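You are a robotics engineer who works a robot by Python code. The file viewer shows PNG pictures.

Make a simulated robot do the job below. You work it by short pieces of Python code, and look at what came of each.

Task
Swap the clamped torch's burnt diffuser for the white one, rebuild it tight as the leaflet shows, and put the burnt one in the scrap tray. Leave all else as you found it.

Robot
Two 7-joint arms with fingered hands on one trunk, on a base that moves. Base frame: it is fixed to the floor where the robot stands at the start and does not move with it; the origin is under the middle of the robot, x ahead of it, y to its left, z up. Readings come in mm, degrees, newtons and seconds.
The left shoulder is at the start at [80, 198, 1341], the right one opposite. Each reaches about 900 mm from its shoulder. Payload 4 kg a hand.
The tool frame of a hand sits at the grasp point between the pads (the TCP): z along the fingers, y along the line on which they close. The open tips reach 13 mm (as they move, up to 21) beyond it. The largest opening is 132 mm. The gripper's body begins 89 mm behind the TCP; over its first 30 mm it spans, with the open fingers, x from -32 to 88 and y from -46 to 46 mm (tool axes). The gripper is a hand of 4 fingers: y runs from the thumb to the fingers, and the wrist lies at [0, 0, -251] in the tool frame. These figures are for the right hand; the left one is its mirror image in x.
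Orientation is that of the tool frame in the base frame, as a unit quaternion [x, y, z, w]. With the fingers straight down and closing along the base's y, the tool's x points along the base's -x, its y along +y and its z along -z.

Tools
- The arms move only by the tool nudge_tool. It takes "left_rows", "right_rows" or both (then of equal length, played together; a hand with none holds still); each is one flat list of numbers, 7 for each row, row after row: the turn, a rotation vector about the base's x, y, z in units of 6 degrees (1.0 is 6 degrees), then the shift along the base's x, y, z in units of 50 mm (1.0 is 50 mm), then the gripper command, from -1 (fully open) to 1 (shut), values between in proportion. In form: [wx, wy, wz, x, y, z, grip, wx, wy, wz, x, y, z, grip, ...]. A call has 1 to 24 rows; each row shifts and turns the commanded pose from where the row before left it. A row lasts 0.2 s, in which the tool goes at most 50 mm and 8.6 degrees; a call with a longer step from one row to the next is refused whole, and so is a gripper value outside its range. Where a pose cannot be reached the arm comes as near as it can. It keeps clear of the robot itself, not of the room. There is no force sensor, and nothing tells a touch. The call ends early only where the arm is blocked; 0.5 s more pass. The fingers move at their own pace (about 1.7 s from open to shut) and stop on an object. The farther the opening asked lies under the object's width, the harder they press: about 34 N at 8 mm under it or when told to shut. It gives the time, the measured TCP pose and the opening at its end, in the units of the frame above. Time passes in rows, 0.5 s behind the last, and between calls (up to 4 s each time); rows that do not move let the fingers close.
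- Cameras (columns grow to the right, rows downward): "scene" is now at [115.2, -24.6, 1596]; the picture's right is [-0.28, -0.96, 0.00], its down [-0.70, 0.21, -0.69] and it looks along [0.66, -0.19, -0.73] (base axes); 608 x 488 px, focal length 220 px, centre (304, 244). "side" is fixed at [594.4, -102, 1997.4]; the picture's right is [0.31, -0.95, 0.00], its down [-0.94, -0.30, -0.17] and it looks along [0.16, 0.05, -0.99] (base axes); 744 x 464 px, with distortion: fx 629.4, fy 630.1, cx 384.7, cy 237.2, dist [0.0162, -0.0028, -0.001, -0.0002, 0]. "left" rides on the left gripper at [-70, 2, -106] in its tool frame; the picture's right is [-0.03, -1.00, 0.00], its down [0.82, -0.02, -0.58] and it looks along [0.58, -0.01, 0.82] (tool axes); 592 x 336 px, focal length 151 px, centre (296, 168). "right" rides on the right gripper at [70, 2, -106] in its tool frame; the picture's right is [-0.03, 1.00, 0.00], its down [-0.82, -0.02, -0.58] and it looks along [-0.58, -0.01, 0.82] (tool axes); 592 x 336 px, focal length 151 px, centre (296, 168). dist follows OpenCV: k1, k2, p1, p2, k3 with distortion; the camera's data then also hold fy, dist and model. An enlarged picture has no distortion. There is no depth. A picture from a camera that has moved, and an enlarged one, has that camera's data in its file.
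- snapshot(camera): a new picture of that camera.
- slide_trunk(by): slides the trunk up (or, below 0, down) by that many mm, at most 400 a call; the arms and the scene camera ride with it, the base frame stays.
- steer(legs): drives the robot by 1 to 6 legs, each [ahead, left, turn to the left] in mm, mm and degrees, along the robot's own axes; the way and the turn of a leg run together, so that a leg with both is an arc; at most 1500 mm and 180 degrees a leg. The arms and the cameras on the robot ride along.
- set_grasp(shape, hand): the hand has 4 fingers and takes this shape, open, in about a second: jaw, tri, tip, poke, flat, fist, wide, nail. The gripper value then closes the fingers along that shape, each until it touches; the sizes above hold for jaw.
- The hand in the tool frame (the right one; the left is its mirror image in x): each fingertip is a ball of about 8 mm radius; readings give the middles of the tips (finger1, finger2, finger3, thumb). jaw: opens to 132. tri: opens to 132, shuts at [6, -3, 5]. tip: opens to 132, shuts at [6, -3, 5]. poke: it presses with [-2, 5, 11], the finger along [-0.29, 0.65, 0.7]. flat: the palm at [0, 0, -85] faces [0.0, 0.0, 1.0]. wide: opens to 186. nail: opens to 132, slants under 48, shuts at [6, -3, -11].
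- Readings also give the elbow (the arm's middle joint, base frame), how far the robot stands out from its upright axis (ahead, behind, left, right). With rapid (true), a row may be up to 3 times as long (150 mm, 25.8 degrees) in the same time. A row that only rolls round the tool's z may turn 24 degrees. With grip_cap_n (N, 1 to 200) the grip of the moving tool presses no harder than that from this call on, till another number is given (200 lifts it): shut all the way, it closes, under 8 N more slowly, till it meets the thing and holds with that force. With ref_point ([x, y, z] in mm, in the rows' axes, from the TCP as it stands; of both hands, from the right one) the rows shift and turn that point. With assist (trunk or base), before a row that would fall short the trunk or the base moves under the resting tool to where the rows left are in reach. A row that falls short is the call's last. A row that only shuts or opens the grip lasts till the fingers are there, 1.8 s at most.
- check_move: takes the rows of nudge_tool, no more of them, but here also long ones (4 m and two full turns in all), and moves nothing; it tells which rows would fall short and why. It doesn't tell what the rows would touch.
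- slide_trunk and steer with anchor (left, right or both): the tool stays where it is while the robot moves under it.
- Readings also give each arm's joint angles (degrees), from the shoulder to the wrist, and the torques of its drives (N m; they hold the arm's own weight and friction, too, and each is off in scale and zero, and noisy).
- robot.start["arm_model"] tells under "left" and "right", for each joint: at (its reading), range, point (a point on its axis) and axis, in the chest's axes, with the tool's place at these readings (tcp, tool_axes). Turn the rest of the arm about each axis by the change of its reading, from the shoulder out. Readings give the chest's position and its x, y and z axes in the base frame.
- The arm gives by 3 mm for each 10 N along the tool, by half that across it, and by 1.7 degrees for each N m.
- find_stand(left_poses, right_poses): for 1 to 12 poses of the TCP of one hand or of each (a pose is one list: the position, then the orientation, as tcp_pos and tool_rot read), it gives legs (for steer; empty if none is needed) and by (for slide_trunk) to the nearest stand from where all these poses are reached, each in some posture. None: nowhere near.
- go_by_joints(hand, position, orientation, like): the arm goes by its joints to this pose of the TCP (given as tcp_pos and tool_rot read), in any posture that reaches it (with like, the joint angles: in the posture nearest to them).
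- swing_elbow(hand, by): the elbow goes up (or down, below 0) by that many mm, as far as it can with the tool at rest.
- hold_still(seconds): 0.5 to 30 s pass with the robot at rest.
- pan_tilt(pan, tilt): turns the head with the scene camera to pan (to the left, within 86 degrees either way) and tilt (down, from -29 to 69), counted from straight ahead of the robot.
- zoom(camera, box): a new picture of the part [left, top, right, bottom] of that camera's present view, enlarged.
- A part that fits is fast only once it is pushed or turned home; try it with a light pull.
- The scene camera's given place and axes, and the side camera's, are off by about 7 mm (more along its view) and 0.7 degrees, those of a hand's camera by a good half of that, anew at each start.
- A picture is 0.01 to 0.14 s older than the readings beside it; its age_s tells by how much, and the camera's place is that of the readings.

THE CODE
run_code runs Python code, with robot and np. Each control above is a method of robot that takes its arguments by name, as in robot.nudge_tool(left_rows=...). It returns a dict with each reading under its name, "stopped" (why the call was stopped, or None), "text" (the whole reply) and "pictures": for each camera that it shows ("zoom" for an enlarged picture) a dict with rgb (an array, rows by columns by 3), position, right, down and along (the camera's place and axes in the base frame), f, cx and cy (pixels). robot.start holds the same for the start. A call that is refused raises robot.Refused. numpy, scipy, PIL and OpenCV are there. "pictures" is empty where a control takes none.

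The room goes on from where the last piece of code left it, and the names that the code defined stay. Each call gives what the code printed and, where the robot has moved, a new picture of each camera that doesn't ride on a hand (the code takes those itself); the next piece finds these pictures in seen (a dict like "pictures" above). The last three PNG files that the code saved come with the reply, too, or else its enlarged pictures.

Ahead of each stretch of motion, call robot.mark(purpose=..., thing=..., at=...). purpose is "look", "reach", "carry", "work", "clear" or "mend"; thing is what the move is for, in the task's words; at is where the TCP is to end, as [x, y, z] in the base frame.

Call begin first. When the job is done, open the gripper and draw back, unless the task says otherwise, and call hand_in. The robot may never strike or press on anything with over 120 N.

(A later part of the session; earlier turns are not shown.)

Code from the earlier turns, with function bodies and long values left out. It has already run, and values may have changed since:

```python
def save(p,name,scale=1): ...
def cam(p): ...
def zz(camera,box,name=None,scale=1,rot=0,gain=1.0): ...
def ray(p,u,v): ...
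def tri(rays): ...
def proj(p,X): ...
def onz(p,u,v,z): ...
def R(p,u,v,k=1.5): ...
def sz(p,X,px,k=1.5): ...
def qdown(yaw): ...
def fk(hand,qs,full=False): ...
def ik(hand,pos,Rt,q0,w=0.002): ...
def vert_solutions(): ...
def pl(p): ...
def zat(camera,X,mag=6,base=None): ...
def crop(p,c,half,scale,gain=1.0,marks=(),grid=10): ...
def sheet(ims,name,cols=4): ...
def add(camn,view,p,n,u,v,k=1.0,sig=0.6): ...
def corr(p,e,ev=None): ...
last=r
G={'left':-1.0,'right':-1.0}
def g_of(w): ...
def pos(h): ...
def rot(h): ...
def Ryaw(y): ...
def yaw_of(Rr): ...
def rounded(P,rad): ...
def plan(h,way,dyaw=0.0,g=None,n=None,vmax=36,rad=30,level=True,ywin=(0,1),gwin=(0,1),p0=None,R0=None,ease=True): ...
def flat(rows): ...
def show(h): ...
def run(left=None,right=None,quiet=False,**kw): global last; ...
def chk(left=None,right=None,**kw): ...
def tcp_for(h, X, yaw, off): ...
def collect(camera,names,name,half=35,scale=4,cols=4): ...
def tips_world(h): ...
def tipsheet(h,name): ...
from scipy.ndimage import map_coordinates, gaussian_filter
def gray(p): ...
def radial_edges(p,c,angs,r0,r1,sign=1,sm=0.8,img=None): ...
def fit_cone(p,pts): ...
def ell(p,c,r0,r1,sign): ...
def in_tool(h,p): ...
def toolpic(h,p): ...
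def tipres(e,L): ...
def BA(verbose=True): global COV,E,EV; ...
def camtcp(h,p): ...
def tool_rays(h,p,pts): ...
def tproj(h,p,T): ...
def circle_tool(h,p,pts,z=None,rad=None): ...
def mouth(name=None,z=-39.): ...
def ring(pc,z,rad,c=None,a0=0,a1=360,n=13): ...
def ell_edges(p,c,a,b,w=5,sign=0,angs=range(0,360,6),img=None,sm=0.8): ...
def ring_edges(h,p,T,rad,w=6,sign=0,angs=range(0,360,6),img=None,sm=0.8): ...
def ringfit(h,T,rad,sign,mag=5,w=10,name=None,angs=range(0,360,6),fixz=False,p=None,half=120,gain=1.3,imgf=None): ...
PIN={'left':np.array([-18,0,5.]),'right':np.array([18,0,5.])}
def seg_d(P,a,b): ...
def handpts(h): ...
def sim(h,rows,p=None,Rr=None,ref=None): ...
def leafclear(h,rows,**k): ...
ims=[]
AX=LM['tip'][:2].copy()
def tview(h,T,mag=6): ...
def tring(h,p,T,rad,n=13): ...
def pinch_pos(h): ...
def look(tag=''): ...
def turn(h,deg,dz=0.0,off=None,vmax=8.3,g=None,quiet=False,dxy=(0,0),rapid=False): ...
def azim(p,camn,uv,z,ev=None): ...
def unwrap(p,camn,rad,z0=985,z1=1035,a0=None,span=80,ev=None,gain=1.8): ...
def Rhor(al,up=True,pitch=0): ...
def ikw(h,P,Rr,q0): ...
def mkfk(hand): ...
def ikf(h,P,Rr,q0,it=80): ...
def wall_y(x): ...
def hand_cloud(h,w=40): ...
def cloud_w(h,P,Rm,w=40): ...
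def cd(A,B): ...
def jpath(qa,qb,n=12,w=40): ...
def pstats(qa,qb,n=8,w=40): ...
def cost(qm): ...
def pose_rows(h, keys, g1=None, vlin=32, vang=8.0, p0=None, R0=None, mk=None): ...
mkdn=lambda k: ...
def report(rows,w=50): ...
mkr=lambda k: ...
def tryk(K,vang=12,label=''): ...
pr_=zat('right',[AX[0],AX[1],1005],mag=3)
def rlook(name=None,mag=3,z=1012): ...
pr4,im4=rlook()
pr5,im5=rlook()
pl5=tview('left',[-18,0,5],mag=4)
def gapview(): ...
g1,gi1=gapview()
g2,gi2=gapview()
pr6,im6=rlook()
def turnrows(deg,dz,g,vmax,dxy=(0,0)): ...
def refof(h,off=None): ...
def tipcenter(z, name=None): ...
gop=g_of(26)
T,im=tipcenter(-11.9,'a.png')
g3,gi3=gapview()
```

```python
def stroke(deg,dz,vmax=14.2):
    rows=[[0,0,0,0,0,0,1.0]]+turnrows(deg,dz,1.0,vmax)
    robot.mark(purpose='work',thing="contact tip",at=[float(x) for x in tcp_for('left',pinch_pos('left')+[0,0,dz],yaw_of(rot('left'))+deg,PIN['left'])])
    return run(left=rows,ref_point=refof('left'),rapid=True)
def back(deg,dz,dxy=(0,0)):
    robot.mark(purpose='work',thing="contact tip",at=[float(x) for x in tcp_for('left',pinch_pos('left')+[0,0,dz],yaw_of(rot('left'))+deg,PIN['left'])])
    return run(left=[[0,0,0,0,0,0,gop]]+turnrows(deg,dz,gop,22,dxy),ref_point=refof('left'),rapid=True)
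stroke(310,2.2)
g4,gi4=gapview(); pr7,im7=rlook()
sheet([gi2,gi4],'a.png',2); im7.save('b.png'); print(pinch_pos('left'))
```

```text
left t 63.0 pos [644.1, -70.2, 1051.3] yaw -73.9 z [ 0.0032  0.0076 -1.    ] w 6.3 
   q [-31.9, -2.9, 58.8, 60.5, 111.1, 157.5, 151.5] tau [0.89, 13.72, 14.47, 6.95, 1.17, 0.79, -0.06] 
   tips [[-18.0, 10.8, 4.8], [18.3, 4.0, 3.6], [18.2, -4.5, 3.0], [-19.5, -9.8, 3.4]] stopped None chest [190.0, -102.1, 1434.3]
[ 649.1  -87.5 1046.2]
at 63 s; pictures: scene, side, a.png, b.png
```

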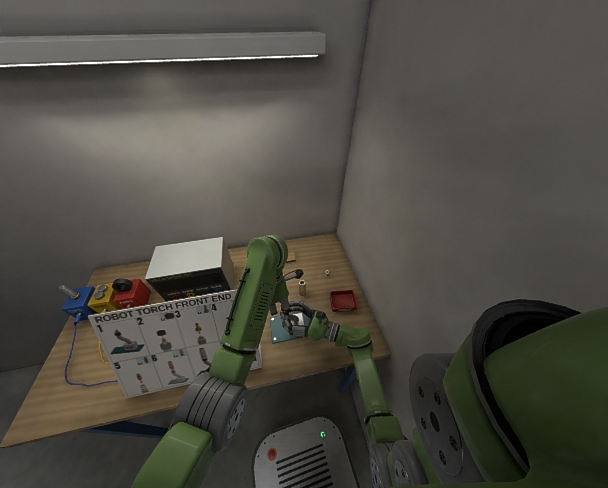

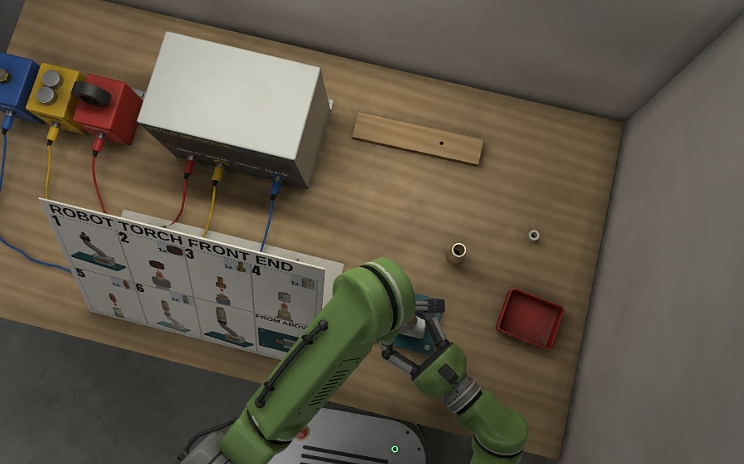

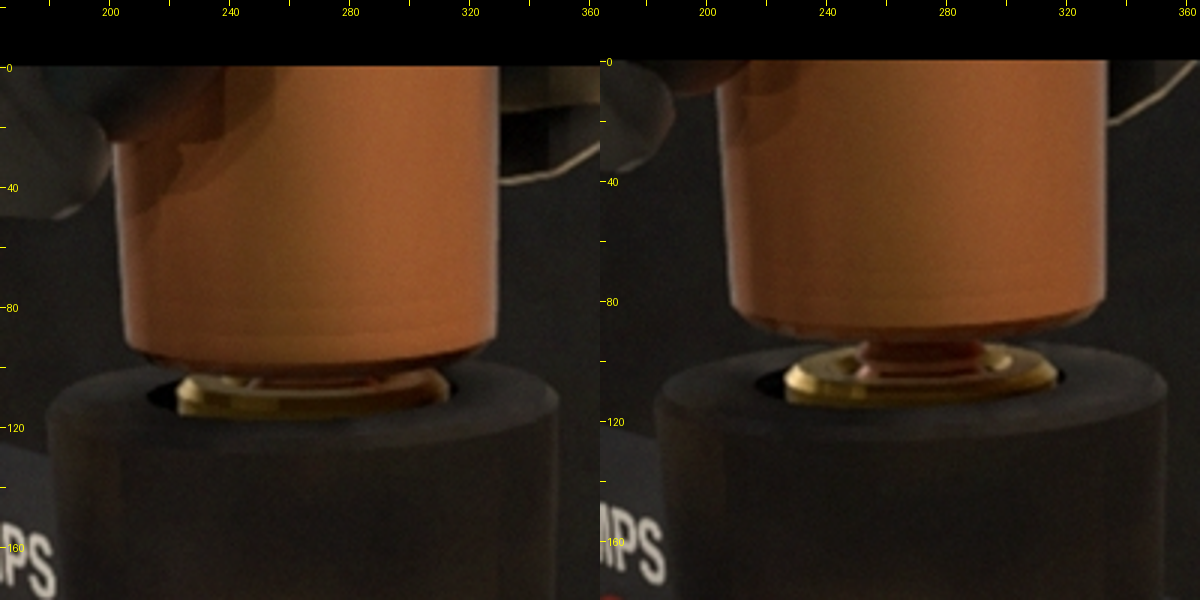

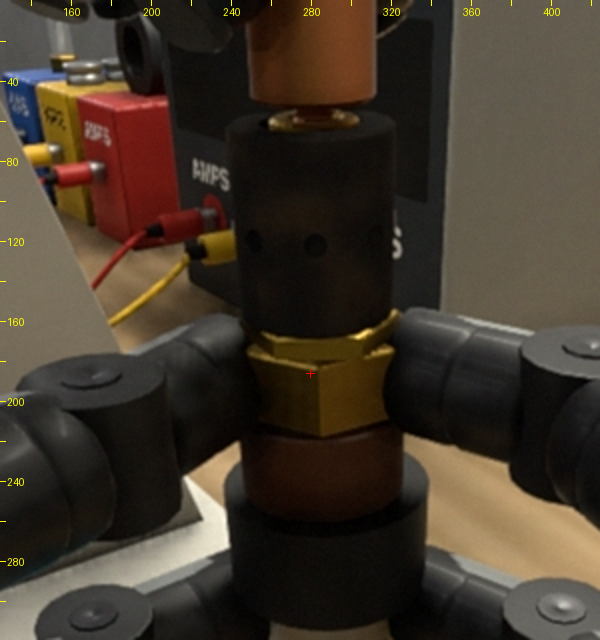

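```python
T,imA=tipcenter(-11.0); print(T); crop(tview('left',[-18,0,5],mag=4),(316,168),(150,160),2,1.5,[],20).save('b.png')
back(-310,-1.4)
T,imB=tipcenter(-11.9); print(T,pinch_pos('left')); sheet([imA,imB],'a.png',2)
```

```text
[-19.99292126   0.37528641 -11.        ]
left t 67.6 pos [634.2, -82.9, 1053.0] yaw -24.5 z [-4.e-04 -2.e-03 -1.e+00] w 25.3 
   q [-33.6, -13.6, 86.8, 33.6, 129.2, 135.9, -140.0] tau [3.63, 10.6, 12.93, 6.16, -0.1, 0.08, -0.03] 
   tips [[-18.4, 21.0, 4.8], [18.5, 20.4, 5.0], [17.9, -20.6, 5.4], [-18.5, -20.9, 6.4]] stopped None chest [190.6, -101.9, 1429.1]
[-18.96489016   0.14910381 -11.9       ] [ 650.6  -90.4 1048. ]
at 68 s; pictures: scene, side, b.png, a.png
```

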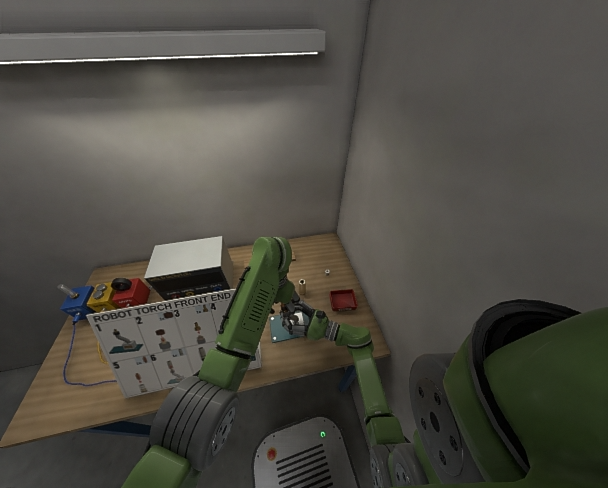

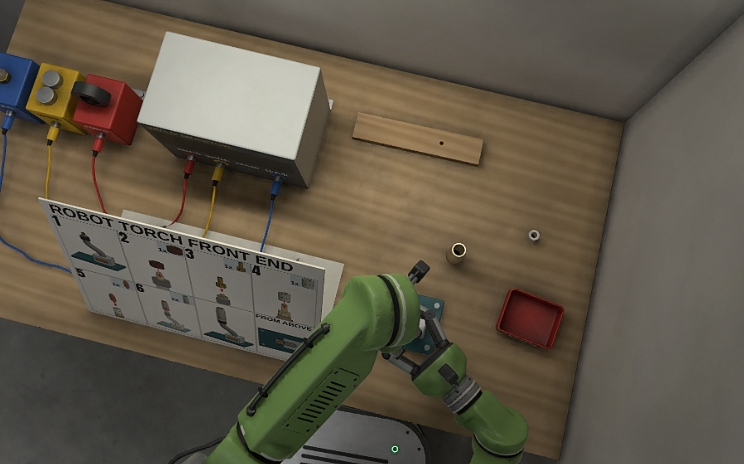

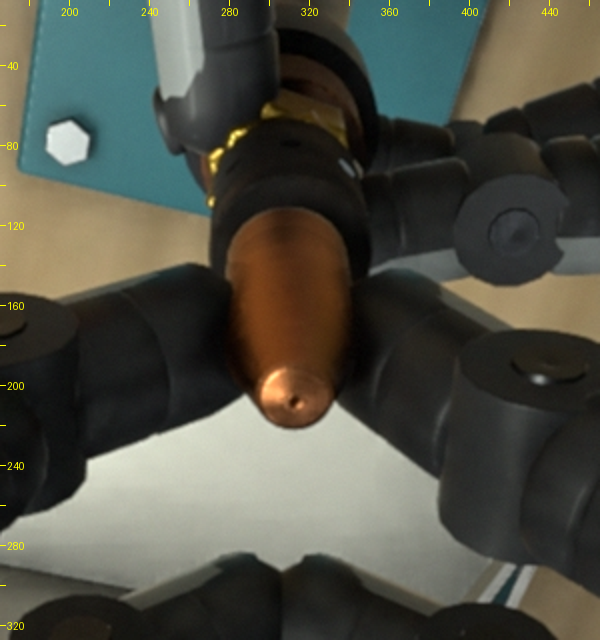

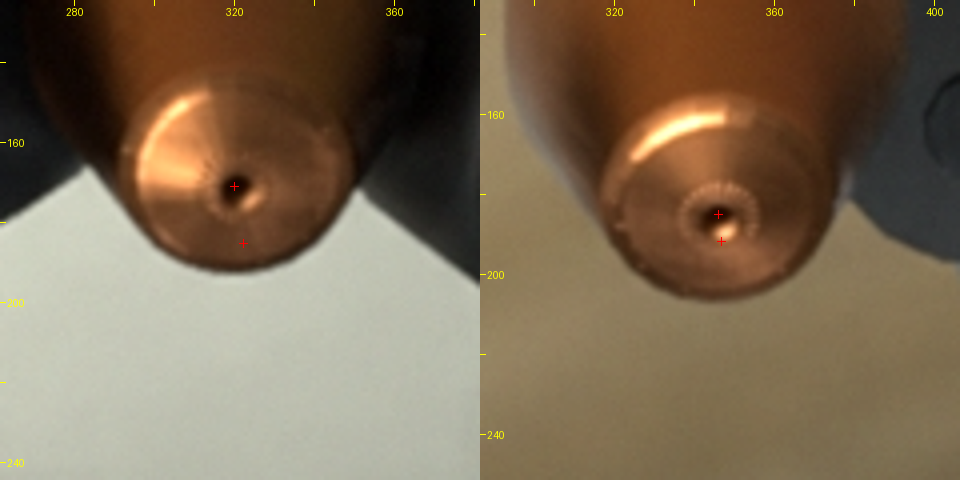

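```python
p=zat('right',[AX[0],AX[1],1046],mag=3); pc=corr(p,E['right'])
tw=pos('left')+rot('left').apply([[-18,21,5],[-18,-21,5],[-18,0,5],[18,21,5],[18,-21,5]])
mk=[proj(pc,x) for x in tw]+[proj(pc,[AX[0],AX[1],z]) for z in (1032,1046)]
print(np.round(mk,1)); crop(p,(280,80),(150,80),4,2.5,mk,10).save('a.png')
```

```text
[[270.  122.5]
 [282.6 122. ]
 [275.1 122.3]
 [117.  126.7]
 [ 58.4 128.2]
 [282.7 210.8]
 [279.6 134.3]]
at 68 s; pictures: a.png
```

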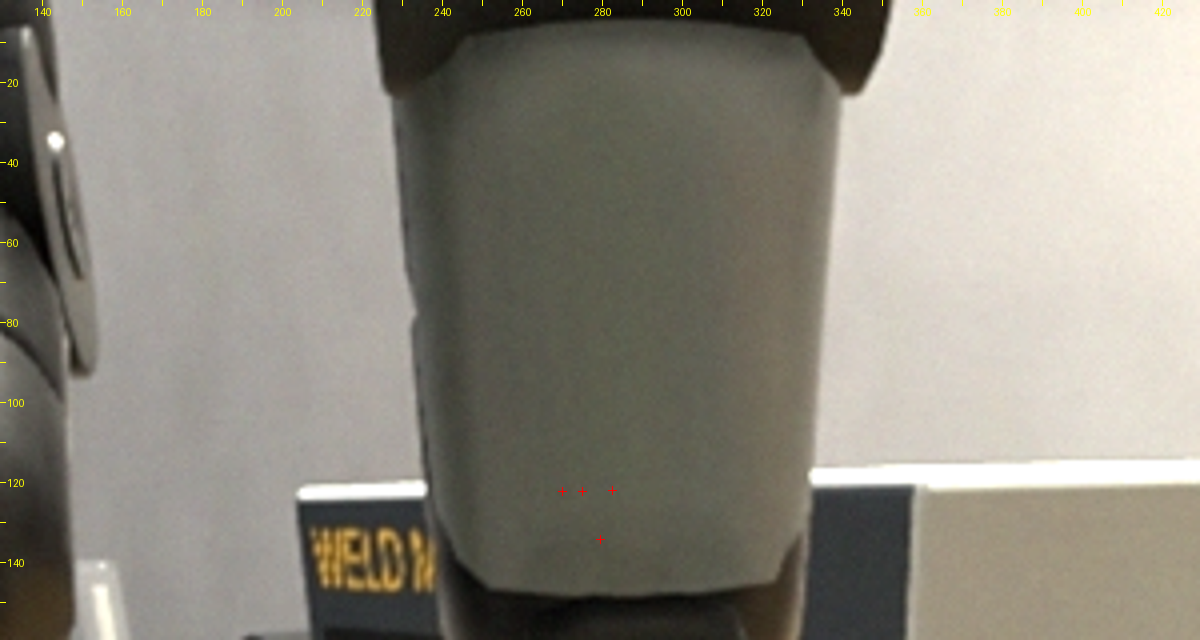

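```python
def stroke(deg,dz,vmax=14.8,shift=(0,0,0),cap=14):
    d=rot('left').apply(shift)
    rows=[[0,0,0,*(d/50),G['left']]] if np.any(shift) else []
    rows+=[[0,0,0,0,0,0,1.0]]+turnrows(deg,dz,1.0,vmax)
    robot.mark(purpose='work',thing="contact tip",at=[float(x) for x in tcp_for('left',pinch_pos('left')+[0,0,dz],yaw_of(rot('left'))+deg,PIN['left'])])
    return run(left=rows,ref_point=refof('left'),rapid=True,grip_cap_n=cap)
stroke(310,2.2,shift=(-1.1,0.15,0))
g5,gi5=gapview(); T,imA=tipcenter(-11.0); print(T,pinch_pos('left'))
sheet([gi4,gi5],'a.png',2); crop(tview('left',[-18,0,5],mag=4),(316,168),(150,160),2,1.5,[],20).save('b.png')
```

```text
left t 73.5 pos [646.0, -73.5, 1053.8] yaw -74.1 z [-0.0036  0.0052 -1.    ] w 6.5 
   q [-32.0, -3.9, 63.3, 56.2, 112.8, 156.0, 152.7] tau [3.94, 13.45, 15.38, 7.4, -0.39, -0.2, -0.1] 
   tips [[-17.5, 11.7, 5.2], [17.8, 6.8, 4.5], [18.5, -4.3, 4.3], [-18.6, -11.7, 4.3]] stopped None chest [191.5, -102.1, 1428.8]
[-17.4586702    0.32111977 -11.        ] [ 650.9  -90.8 1048.7]
at 73 s; pictures: scene, side, a.png, b.png
```

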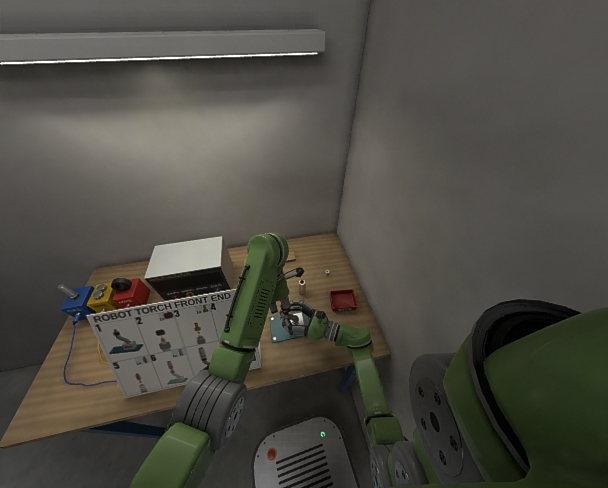

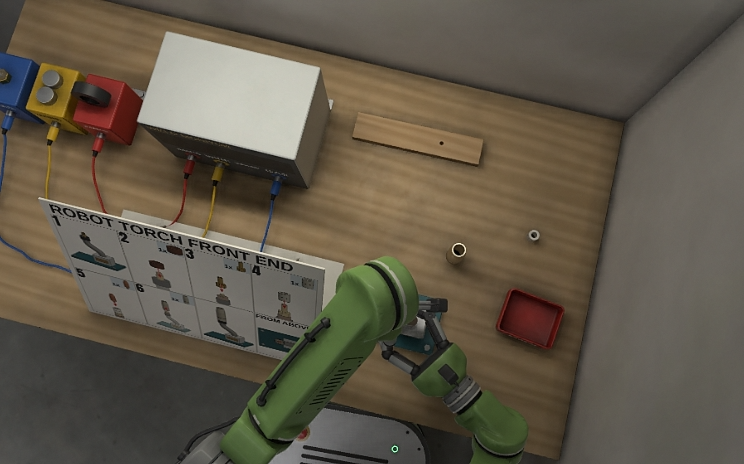

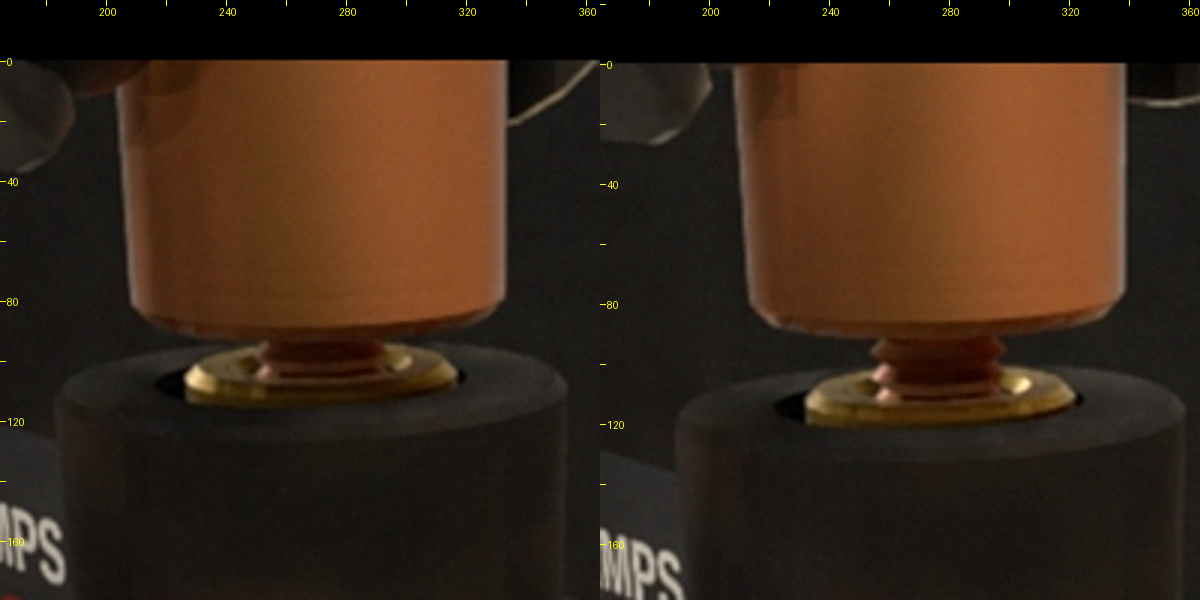

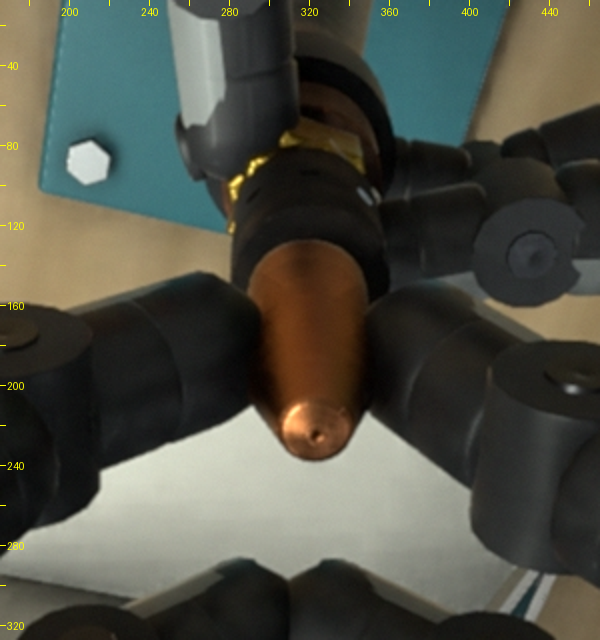

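```python
def gap_px(p):
    a=np.array(p['rgb']).astype(float); r_,g_,b_=a[...,0],a[...,1],a[...,2]
    m=(r_-b_>14); m[:, :170]=False; m[:,370:]=False; m[170:]=False
    w=m.sum(1); rows_=np.where(w>=100)[0]
    vt=rows_[rows_<150].max() if len(rows_) else -1
    y=(g_-b_>14)&(g_>0.68*r_); y[:,:200]=False; y[:,345:]=False; y[150:]=False; y[:max(vt,0)+3]=False
    vb=np.where(y.sum(1)>25)[0].max()
    return int(vb-vt)
print([gap_px(p) for p in (g1,g2,g4,g5)])
GAPS=[gap_px(g5)]; NSTROKE=3
def cycle_out():
    global NSTROKE
    back(-310,-1.5); T,_=tipcenter(-11.7); print('centre',T.round(2))
    sh=np.clip([T[0]+18.0,T[1]-0.1,0],-1.2,1.2)*0.8
    if np.abs(sh).max()<0.3: sh=(0,0,0)
    stroke(310,2.2,shift=sh); NSTROKE+=1
    p,im=gapview(); GAPS.append(gap_px(p)); print('stroke',NSTROKE,'gap',GAPS,pinch_pos('left')); return p,im
g6,gi6=cycle_out(); ims=[gi6]
if 3<=GAPS[-1]-GAPS[-2]<=10 and last['stopped'] is None and last['left_joint torques'][1]>12:
    g7,gi7=cycle_out(); ims.append(gi7)
sheet(ims,'a.png',2)
```

```text
Traceback (most recent call last):
  File "code61", line 10, in <module>
    print([gap_px(p) for p in (g1,g2,g4,g5)])
           ~~~~~~^^^
  File "code61", line 8, in gap_px
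    vb=np.where(y.sum(1)>25)[0].max()
ValueError: zero-size array to reduction operation maximum which has no identity
at 73 s; pictures: none, as the robot has not moved
```

```python
for p in (g2,g5):
    a=np.array(p['rgb']); print([ (v,tuple(a[v,242].tolist())) for v in range(78,130,3)])
```

```text
[(78, (48, 27, 13)), (81, (49, 29, 14)), (84, (48, 28, 13)), (87, (46, 26, 11)), (90, (48, 27, 13)), (93, (46, 25, 12)), (96, (41, 22, 9)), (99, (31, 14, 5)), (102, (21, 9, 0)), (105, (44, 34, 18)), (108, (42, 35, 22)), (111, (29, 22, 6)), (114, (26, 17, 2)), (117, (20, 15, 6)), (120, (14, 12, 10)), (123, (16, 14, 14)), (126, (18, 15, 13)), (129, (15, 12, 11))]
[(78, (48, 27, 13)), (81, (46, 25, 12)), (84, (46, 26, 12)), (87, (38, 20, 10)), (90, (38, 27, 20)), (93, (16, 14, 11)), (96, (17, 15, 12)), (99, (16, 15, 14)), (102, (21, 19, 17)), (105, (53, 47, 34)), (108, (55, 47, 33)), (111, (55, 46, 31)), (114, (46, 34, 12)), (117, (45, 33, 10)), (120, (33, 24, 9)), (123, (17, 14, 12)), (126, (16, 15, 13)), (129, (17, 15, 14))]
at 73 s; pictures: none, as the robot has not moved
```

```python
def gap_px(p):
    a=gaussian_filter(np.array(p['rgb']).astype(float),(0.7,2,0)); s=(a[...,0]-a[...,2])[:160]
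    cols=np.where(s[15:30].mean(0)[150:400]>14)[0]+150; uc=int(cols.mean())
    prof=s[:,uc+28:uc+36].mean(1)+s[:,uc-36:uc-28].mean(1); on=prof>22
    vb=np.where(on)[0].max(); v=np.where(on)[0].min()
    while on[v+1]: v+=1
    return int(vb-v)
print([gap_px(p) for p in (g4,g5)])
GAPS=[gap_px(g5)]; NSTROKE=3
def cycle_out():
    global NSTROKE
    back(-310,-1.5); T,_=tipcenter(-11.7); print('centre',T.round(2))
    sh=np.clip([T[0]+18.0,T[1]-0.1,0],-1.2,1.2)*0.8
    if np.abs(sh).max()<0.3: sh=(0,0,0)
    stroke(310,2.2,shift=sh); NSTROKE+=1
    p,im=gapview(); GAPS.append(gap_px(p)); print('stroke',NSTROKE,'gap',GAPS,pinch_pos('left')); return p,im
g6,gi6=cycle_out(); ims=[gi6]
if 3<=GAPS[-1]-GAPS[-2]<=10 and last['stopped'] is None and last['left_joint torques'][1]>12:
    g7,gi7=cycle_out(); ims.append(gi7)
sheet(ims,'a.png',2)
```

```text
[20, 30]
left t 78.2 pos [636.2, -84.7, 1052.2] yaw -24.4 z [ 0.0015 -0.0024 -1.    ] w 25.8 
   q [-33.5, -13.2, 88.7, 30.6, 130.1, 134.4, -138.9] tau [2.68, 10.41, 13.68, 5.89, -0.13, 0.02, 0.03] 
   tips [[-18.1, 20.8, 4.8], [18.0, 21.2, 4.8], [17.3, -21.1, 5.0], [-18.3, -20.7, 4.6]] stopped None chest [191.0, -101.6, 1427.3]
centre [-16.52  -0.68 -11.7 ]
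left t 84.1 pos [644.9, -73.3, 1055.1] yaw -73.9 z [ 0.0024  0.0032 -1.    ] w 5.0 
   q [-32.1, -3.2, 60.1, 59.8, 110.4, 158.5, 150.7] tau [2.54, 10.53, 11.9, 4.76, 0.28, 0.52, -0.1] 
   tips [[-18.0, 11.1, 4.6], [17.6, 4.6, 4.7], [18.1, -6.0, 3.6], [-18.6, -10.8, 5.3]] stopped None chest [189.8, -103.8, 1431.5]
stroke 4 gap [30, 54] [ 649.9  -90.6 1050.1]
at 84 s; pictures: scene, side, a.png
```

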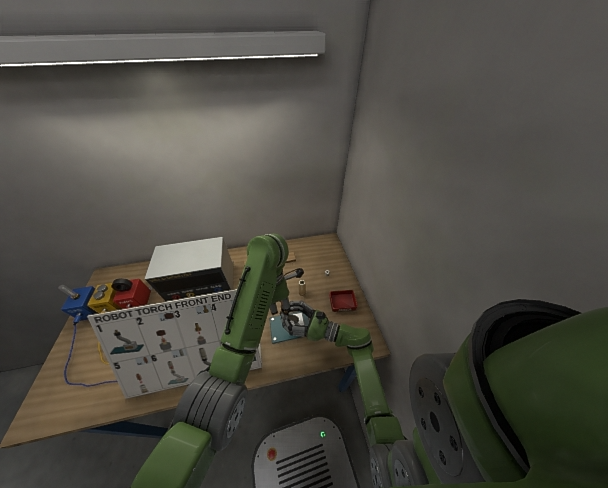

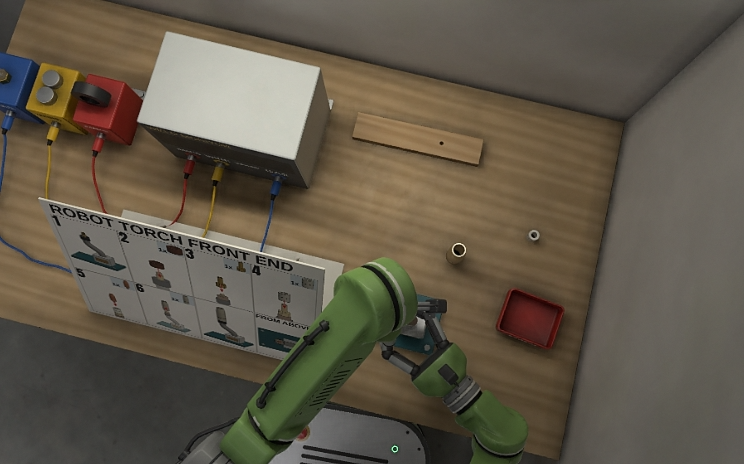

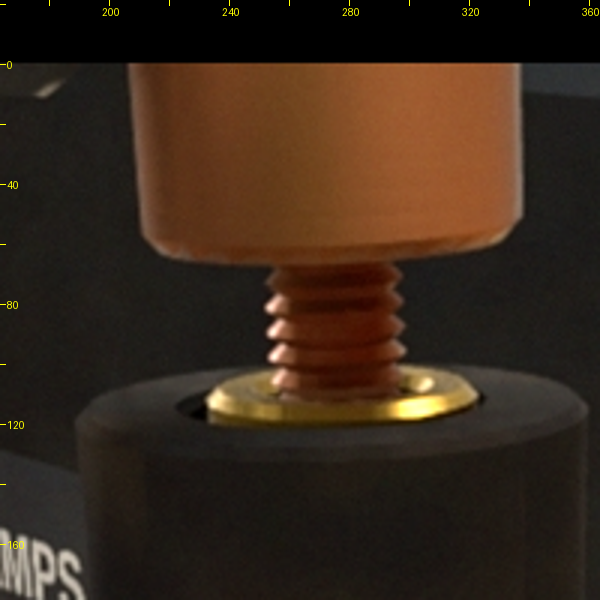

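```python
FREE_POSE=(pos('left').copy(),rot('left')); PLfree=tview('left',[-18,0,5],mag=4); GFREE=g6
robot.mark(purpose='carry',thing="contact tip",at=[float(x) for x in pos('left')+[0,0,10]])
run(left=[[0,0,0,0,0,x/50,1.0] for x in (1.5,3,3.5,2)])
p=zat('right',[AX[0],AX[1],1040],mag=5); GUP=p; crop(p,(280,130),(130,130),3,1.9,[],20).save('a.png')
PLup=tview('left',[-18,0,12],mag=5); crop(PLup,(316,168),(150,160),2,1.5,[],20).save('b.png')
UP_POSE=(pos('left').copy(),rot('left')); print(pinch_pos('left'),camtcp('left',PLup)[0])
T,_=tipcenter(-11.7); print(T)
```

```text
left t 85.4 pos [645.0, -72.8, 1065.3] yaw -74.2 z [ 0.002  0.006 -1.   ] w 5.0 
   q [-31.9, -3.5, 63.0, 57.7, 109.0, 160.2, 148.8] tau [3.2, 11.39, 13.15, 5.34, -0.19, 0.09, 0.0] 
   tips [[-18.0, 11.1, 4.6], [17.6, 4.6, 4.7], [18.1, -6.0, 3.6], [-18.6, -10.8, 5.3]] stopped None chest [189.4, -104.1, 1431.5]
[ 649.9  -90.1 1060.2] [ 645.35222302  -73.81761639 1063.89906808]
[-18.34032635   0.54155998 -11.7       ]
at 85 s; pictures: scene, side, a.png, b.png
```

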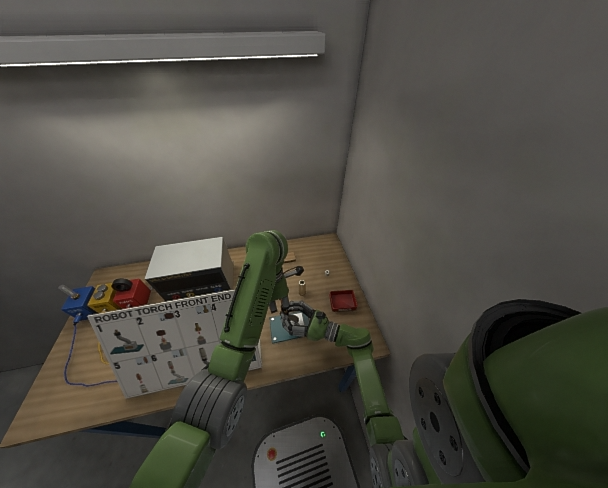

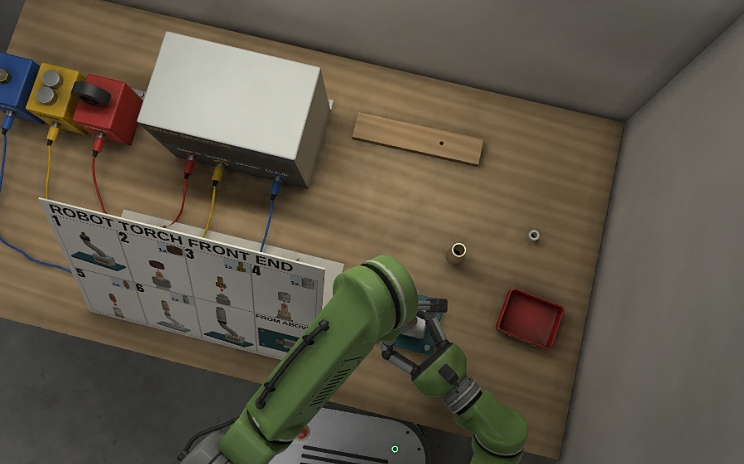

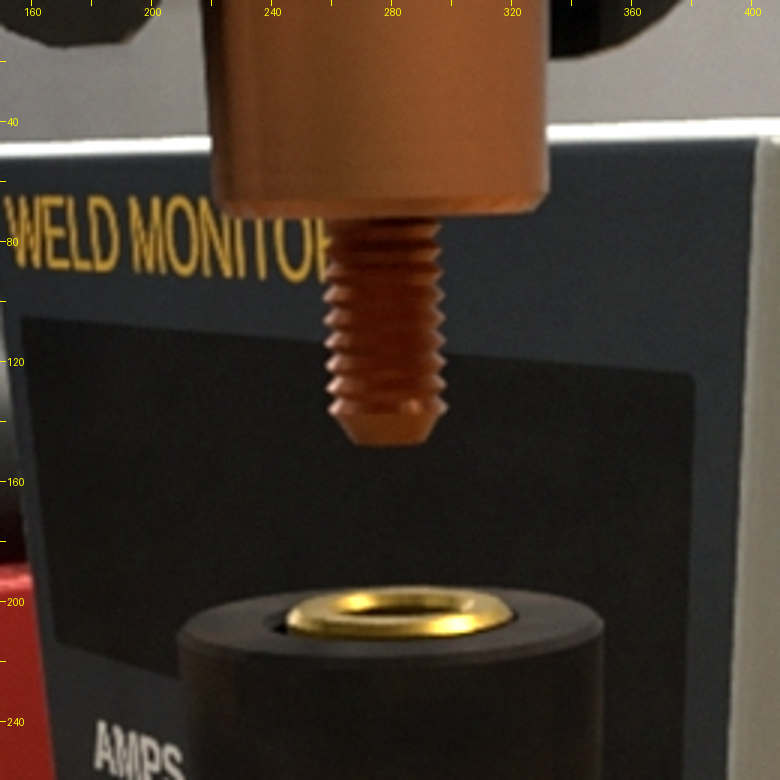

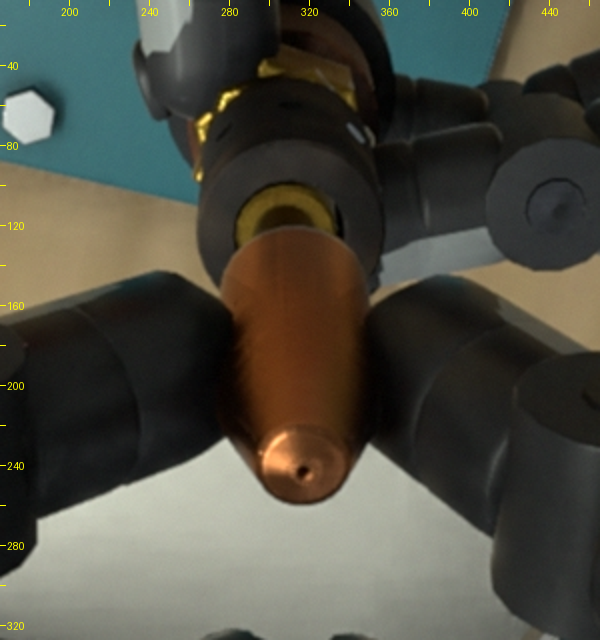

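```python
ph_=zat('right',[AX[0],AX[1],1010],mag=4)
sheet([unwrap(pr_,'right',10.5),unwrap(ph_,'right',10.5)],'a.png',2)
p0=pos('left')
LPARK=np.array([800,30,1160.])
ll=plan('left',[[p0[0]+5,p0[1],1095],[775,-62,1140],LPARK],rad=50,vmax=34,level=False); print(len(ll),leafclear('left',ll)); chk(left=ll)
ref=refof('right',[18,0,5])
for deg in (-40,-55,-70,-85):
    print(deg,robot.check_move(right_rows=flat(turnrows(deg,0,1.0,6)),ref_point=ref)['text'].split('\n')[0][:250])
rows=turnrows(-80,0,1.0,8); print(leafclear('right',rows,ref=ref))
```

```text
11 [53, 54, 63, 66, 64, 64, 64, 63, 67, 74, 78]
every row is in reach
left fingertips at the last pose, as now bent (base frame): [[816.0, 15.0, 1155.0], [799.0, 47.0, 1155.0], [789.0, 44.0, 1156.0], [794.0, 8.0, 1155.0]]
-40 every row is in reach
-55 every row is in reach
-70 every row is in reach
-85 every row is in reach
[66, 63, 61, 55, 46, 38, 33, 24, 19, 13, 11]
at 85 s; pictures: scene, side, a.png
```

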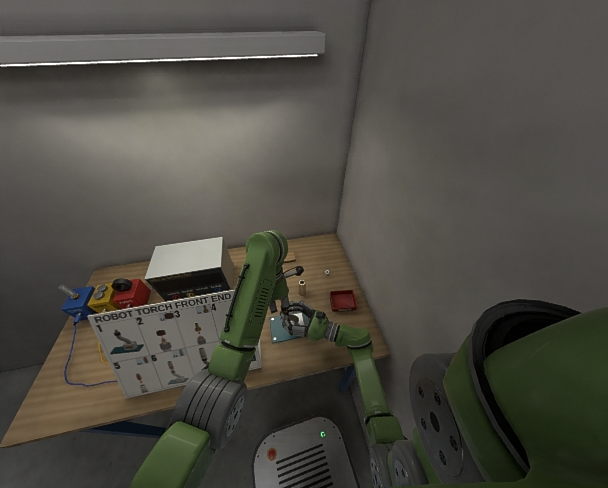

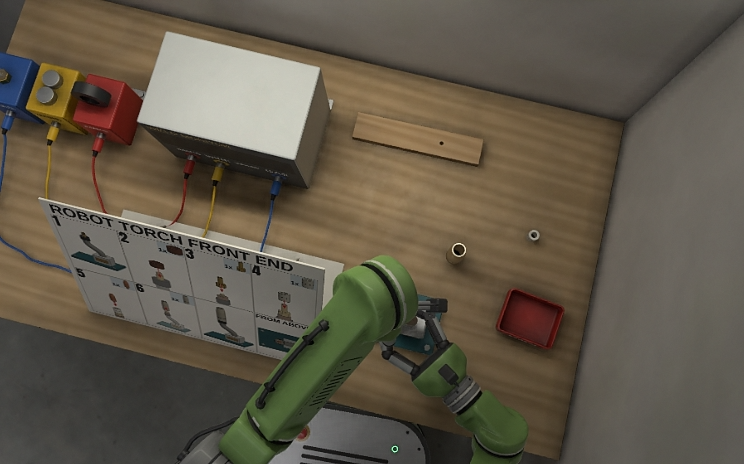

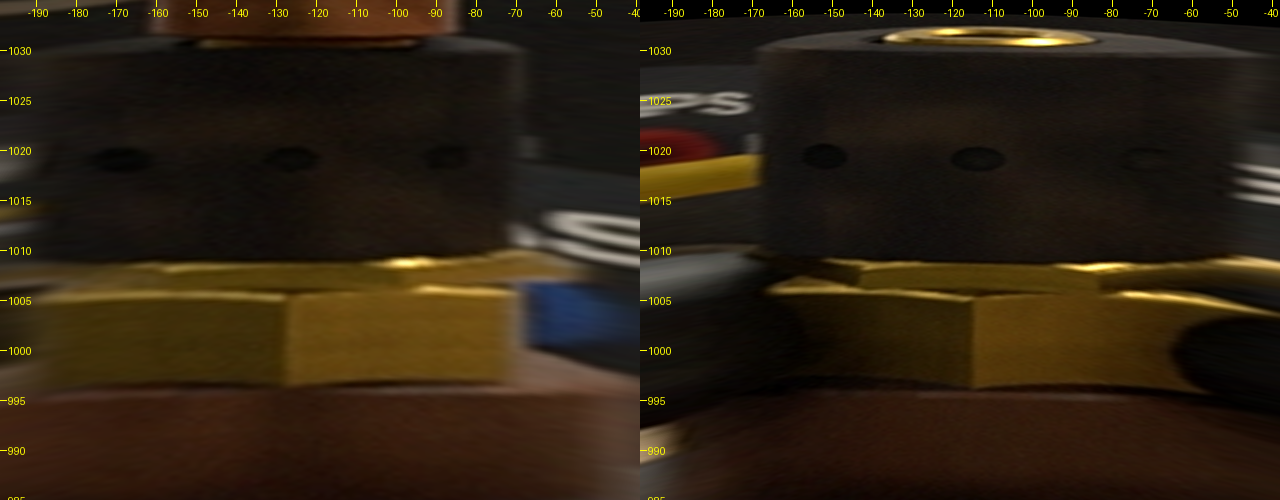

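```python
robot.mark(purpose='carry',thing="contact tip",at=[float(x) for x in LPARK])
run(left=ll)
T,imT=tipcenter(-11.7); print(T)
hx0,ih0=rlook(mag=4,z=1008); RPOSE0=(pos('right').copy(),rot('right'))
ref=refof('right',[18,0,5]); rows=turnrows(-48,-0.1,1.0,6)
robot.mark(purpose='work',thing="tip holder",at=[float(x) for x in sim('right',rows,ref=ref)[-1][0]])
run(right=rows,ref_point=ref,grip_cap_n=200); print(last['right_elbow'],pos('right')+rot('right').apply([18,0,5]))
hx1,ih1=rlook(mag=4,z=1008); sheet([ih0,ih1],'a.png',2)
Lv=zat('left',[AX[0],AX[1],1010],mag=6); save(Lv,'b.png',2)
```

```text
left t 88.1 pos [800.5, 30.0, 1161.3] yaw -74.2 z [ 0.0024  0.0032 -1.    ] w 4.5 
   q [-15.8, 36.4, 50.1, 27.2, 118.1, 149.9, 141.7] tau [2.8, 18.26, 13.15, 5.67, -0.12, -0.07, -0.01] 
   tips [[-18.0, 11.1, 4.6], [17.6, 4.6, 4.7], [18.1, -6.0, 3.6], [-19.1, -11.8, 4.9]] stopped None chest [193.0, -102.5, 1432.7]
[-18.534654    -0.48050555 -11.7       ]
right t 90.6 pos [643.6, -89.4, 981.4] yaw -167.2 z [ 0.9749  0.2221 -0.0155] w 16.7 
   q [-46.1, -27.6, 5.6, 94.8, 59.2, 51.0, 10.8] tau [-0.5, 5.61, 9.48, 11.27, -2.28, 0.38, -0.14] 
   tips [[17.9, 15.8, 3.9], [-17.9, 16.7, 5.2], [-18.2, -9.5, 0.7], [18.1, -8.5, 3.1]] stopped None chest [191.7, -102.6, 1428.7]
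[234.3, -375.7, 1111.4] [648.75283301 -88.25825792 999.32051163]
at 91 s; pictures: scene, side, a.png, b.png
```

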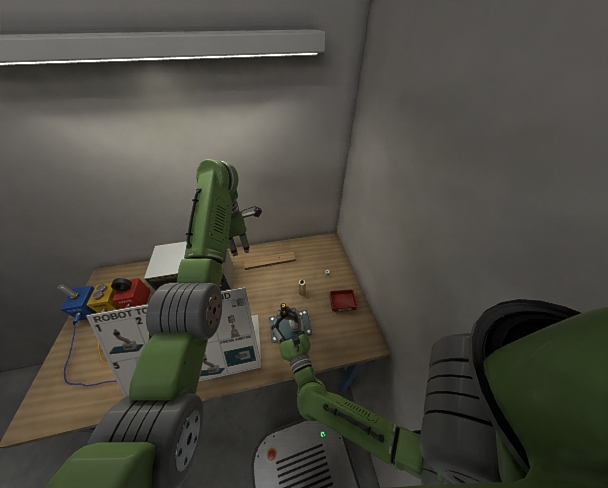

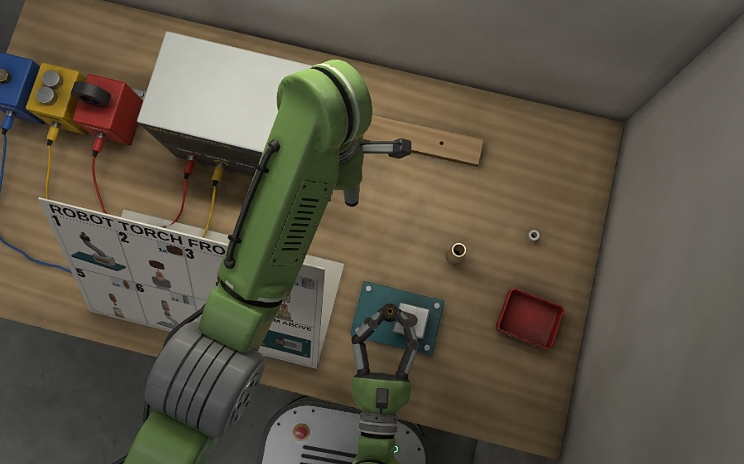

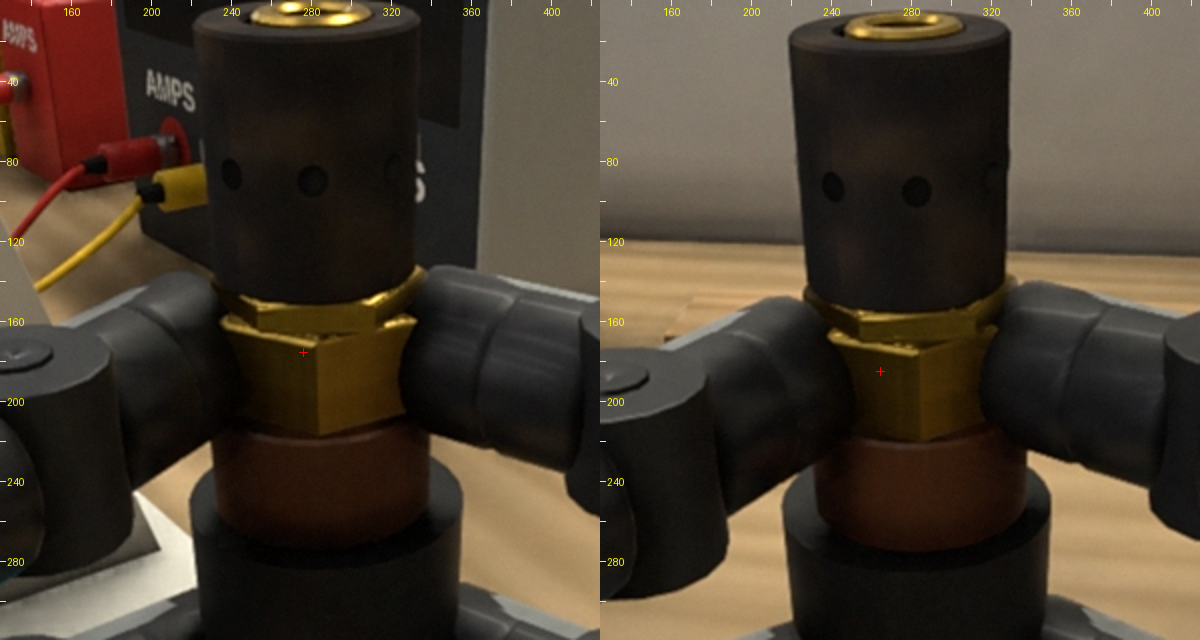

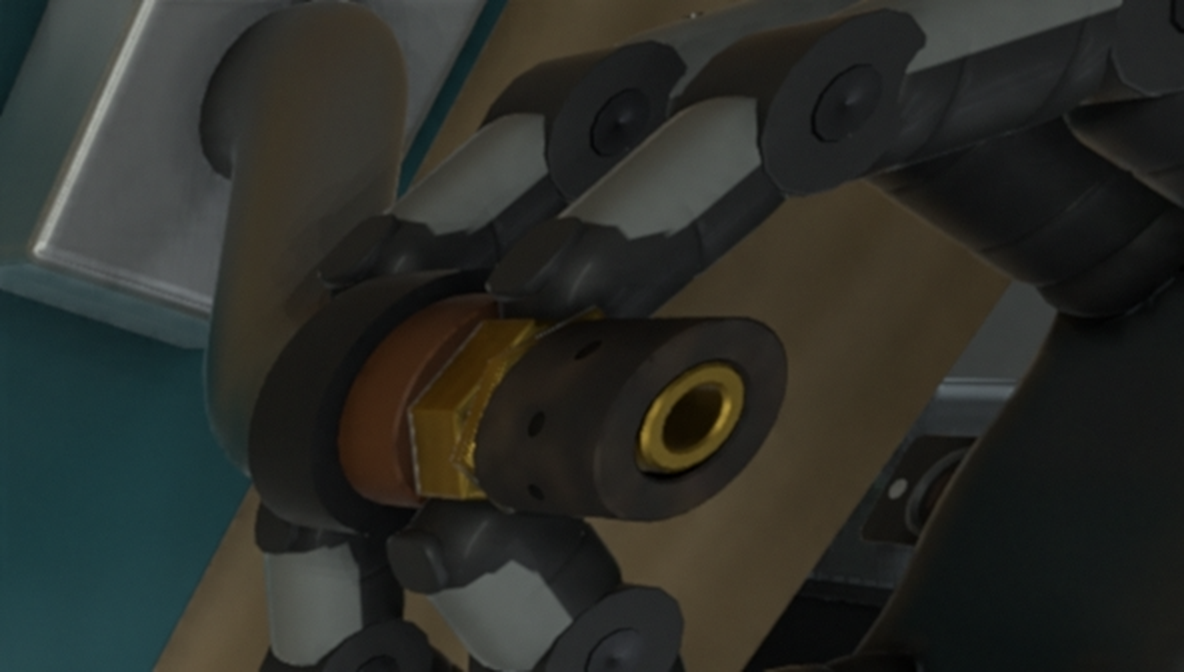

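```python
ref=[float(x) for x in np.array([AX[0],AX[1],1000])-pos('right')]; ref2=refof('right',[18,0,5]); print(ref,ref2)
rows=turnrows(-18,0,1.0,4.5); print(leafclear('right',rows,ref=ref2))
qq=np.array(last['right_joint angles'],float)
for p,Rr in sim('right',rows,ref=ref2):
    qq,e,pt=ikf('right',p,Rr,qq); print(pt[2].round(0),pt[3].round(0),pt[5].round(0))
t=chk(right=rows,ref_point=ref2)
if 'short' not in t:
    robot.mark(purpose='work',thing="tip holder",at=[float(x) for x in sim('right',rows,ref=ref2)[-1][0]])
    run(right=rows,ref_point=ref2); print(last['right_elbow'],pos('right')+rot('right').apply([18,0,5]))
    hx2,ih2=rlook(mag=4,z=1008); sheet([ih1,ih2],'a.png',2)
    Lv2=zat('left',[AX[0],AX[1],1010],mag=6); sheet([crop(Lv,(280,200),(130,90),3,1.6),crop(Lv2,(280,200),(130,90),3,1.6)],'b.png',2)
```

```text
[7.321637094543803, -2.0610506920106104, 18.600000000000023] [5.1528330106897595, 1.1417420752234748, 17.920511627674315]
[32, 30, 25, 20, 19]
[ 254. -350. 1276.] [ 240. -371. 1106.] [ 397. -135.  985.]
[ 261. -347. 1273.] [ 253. -362. 1102.] [ 394. -115.  985.]
[ 267. -343. 1270.] [ 264. -350. 1099.] [392. -95. 985.]
[ 272. -337. 1267.] [ 273. -336. 1096.] [393. -75. 985.]
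[ 275. -333. 1266.] [ 278. -328. 1094.] [393. -65. 985.]
every row is in reach
right fingertips at the last pose, as now bent (base frame): [[647.0, -107.0, 1002.0], [648.0, -108.0, 966.0], [647.0, -81.0, 966.0], [649.0, -82.0, 1002.0]]
right t 92.1 pos [640.1, -88.8, 982.3] yaw 174.4 z [ 0.9951 -0.0975 -0.018 ] w 16.5 
   q [-58.7, -17.4, 7.2, 85.8, 61.3, 86.3, -10.7] tau [-0.21, 7.9, 8.7, 8.17, -2.42, -0.6, -0.09] 
   tips [[18.1, 12.3, 2.9], [-17.8, 14.9, 2.9], [-18.0, -11.2, 3.4], [18.0, -8.4, 1.8]] stopped None chest [187.2, -102.2, 1430.2]
[278.6, -327.9, 1097.9] [ 645.41196428  -89.17649911 1000.20645928]
at 92 s; pictures: scene, side, a.png, b.png
```

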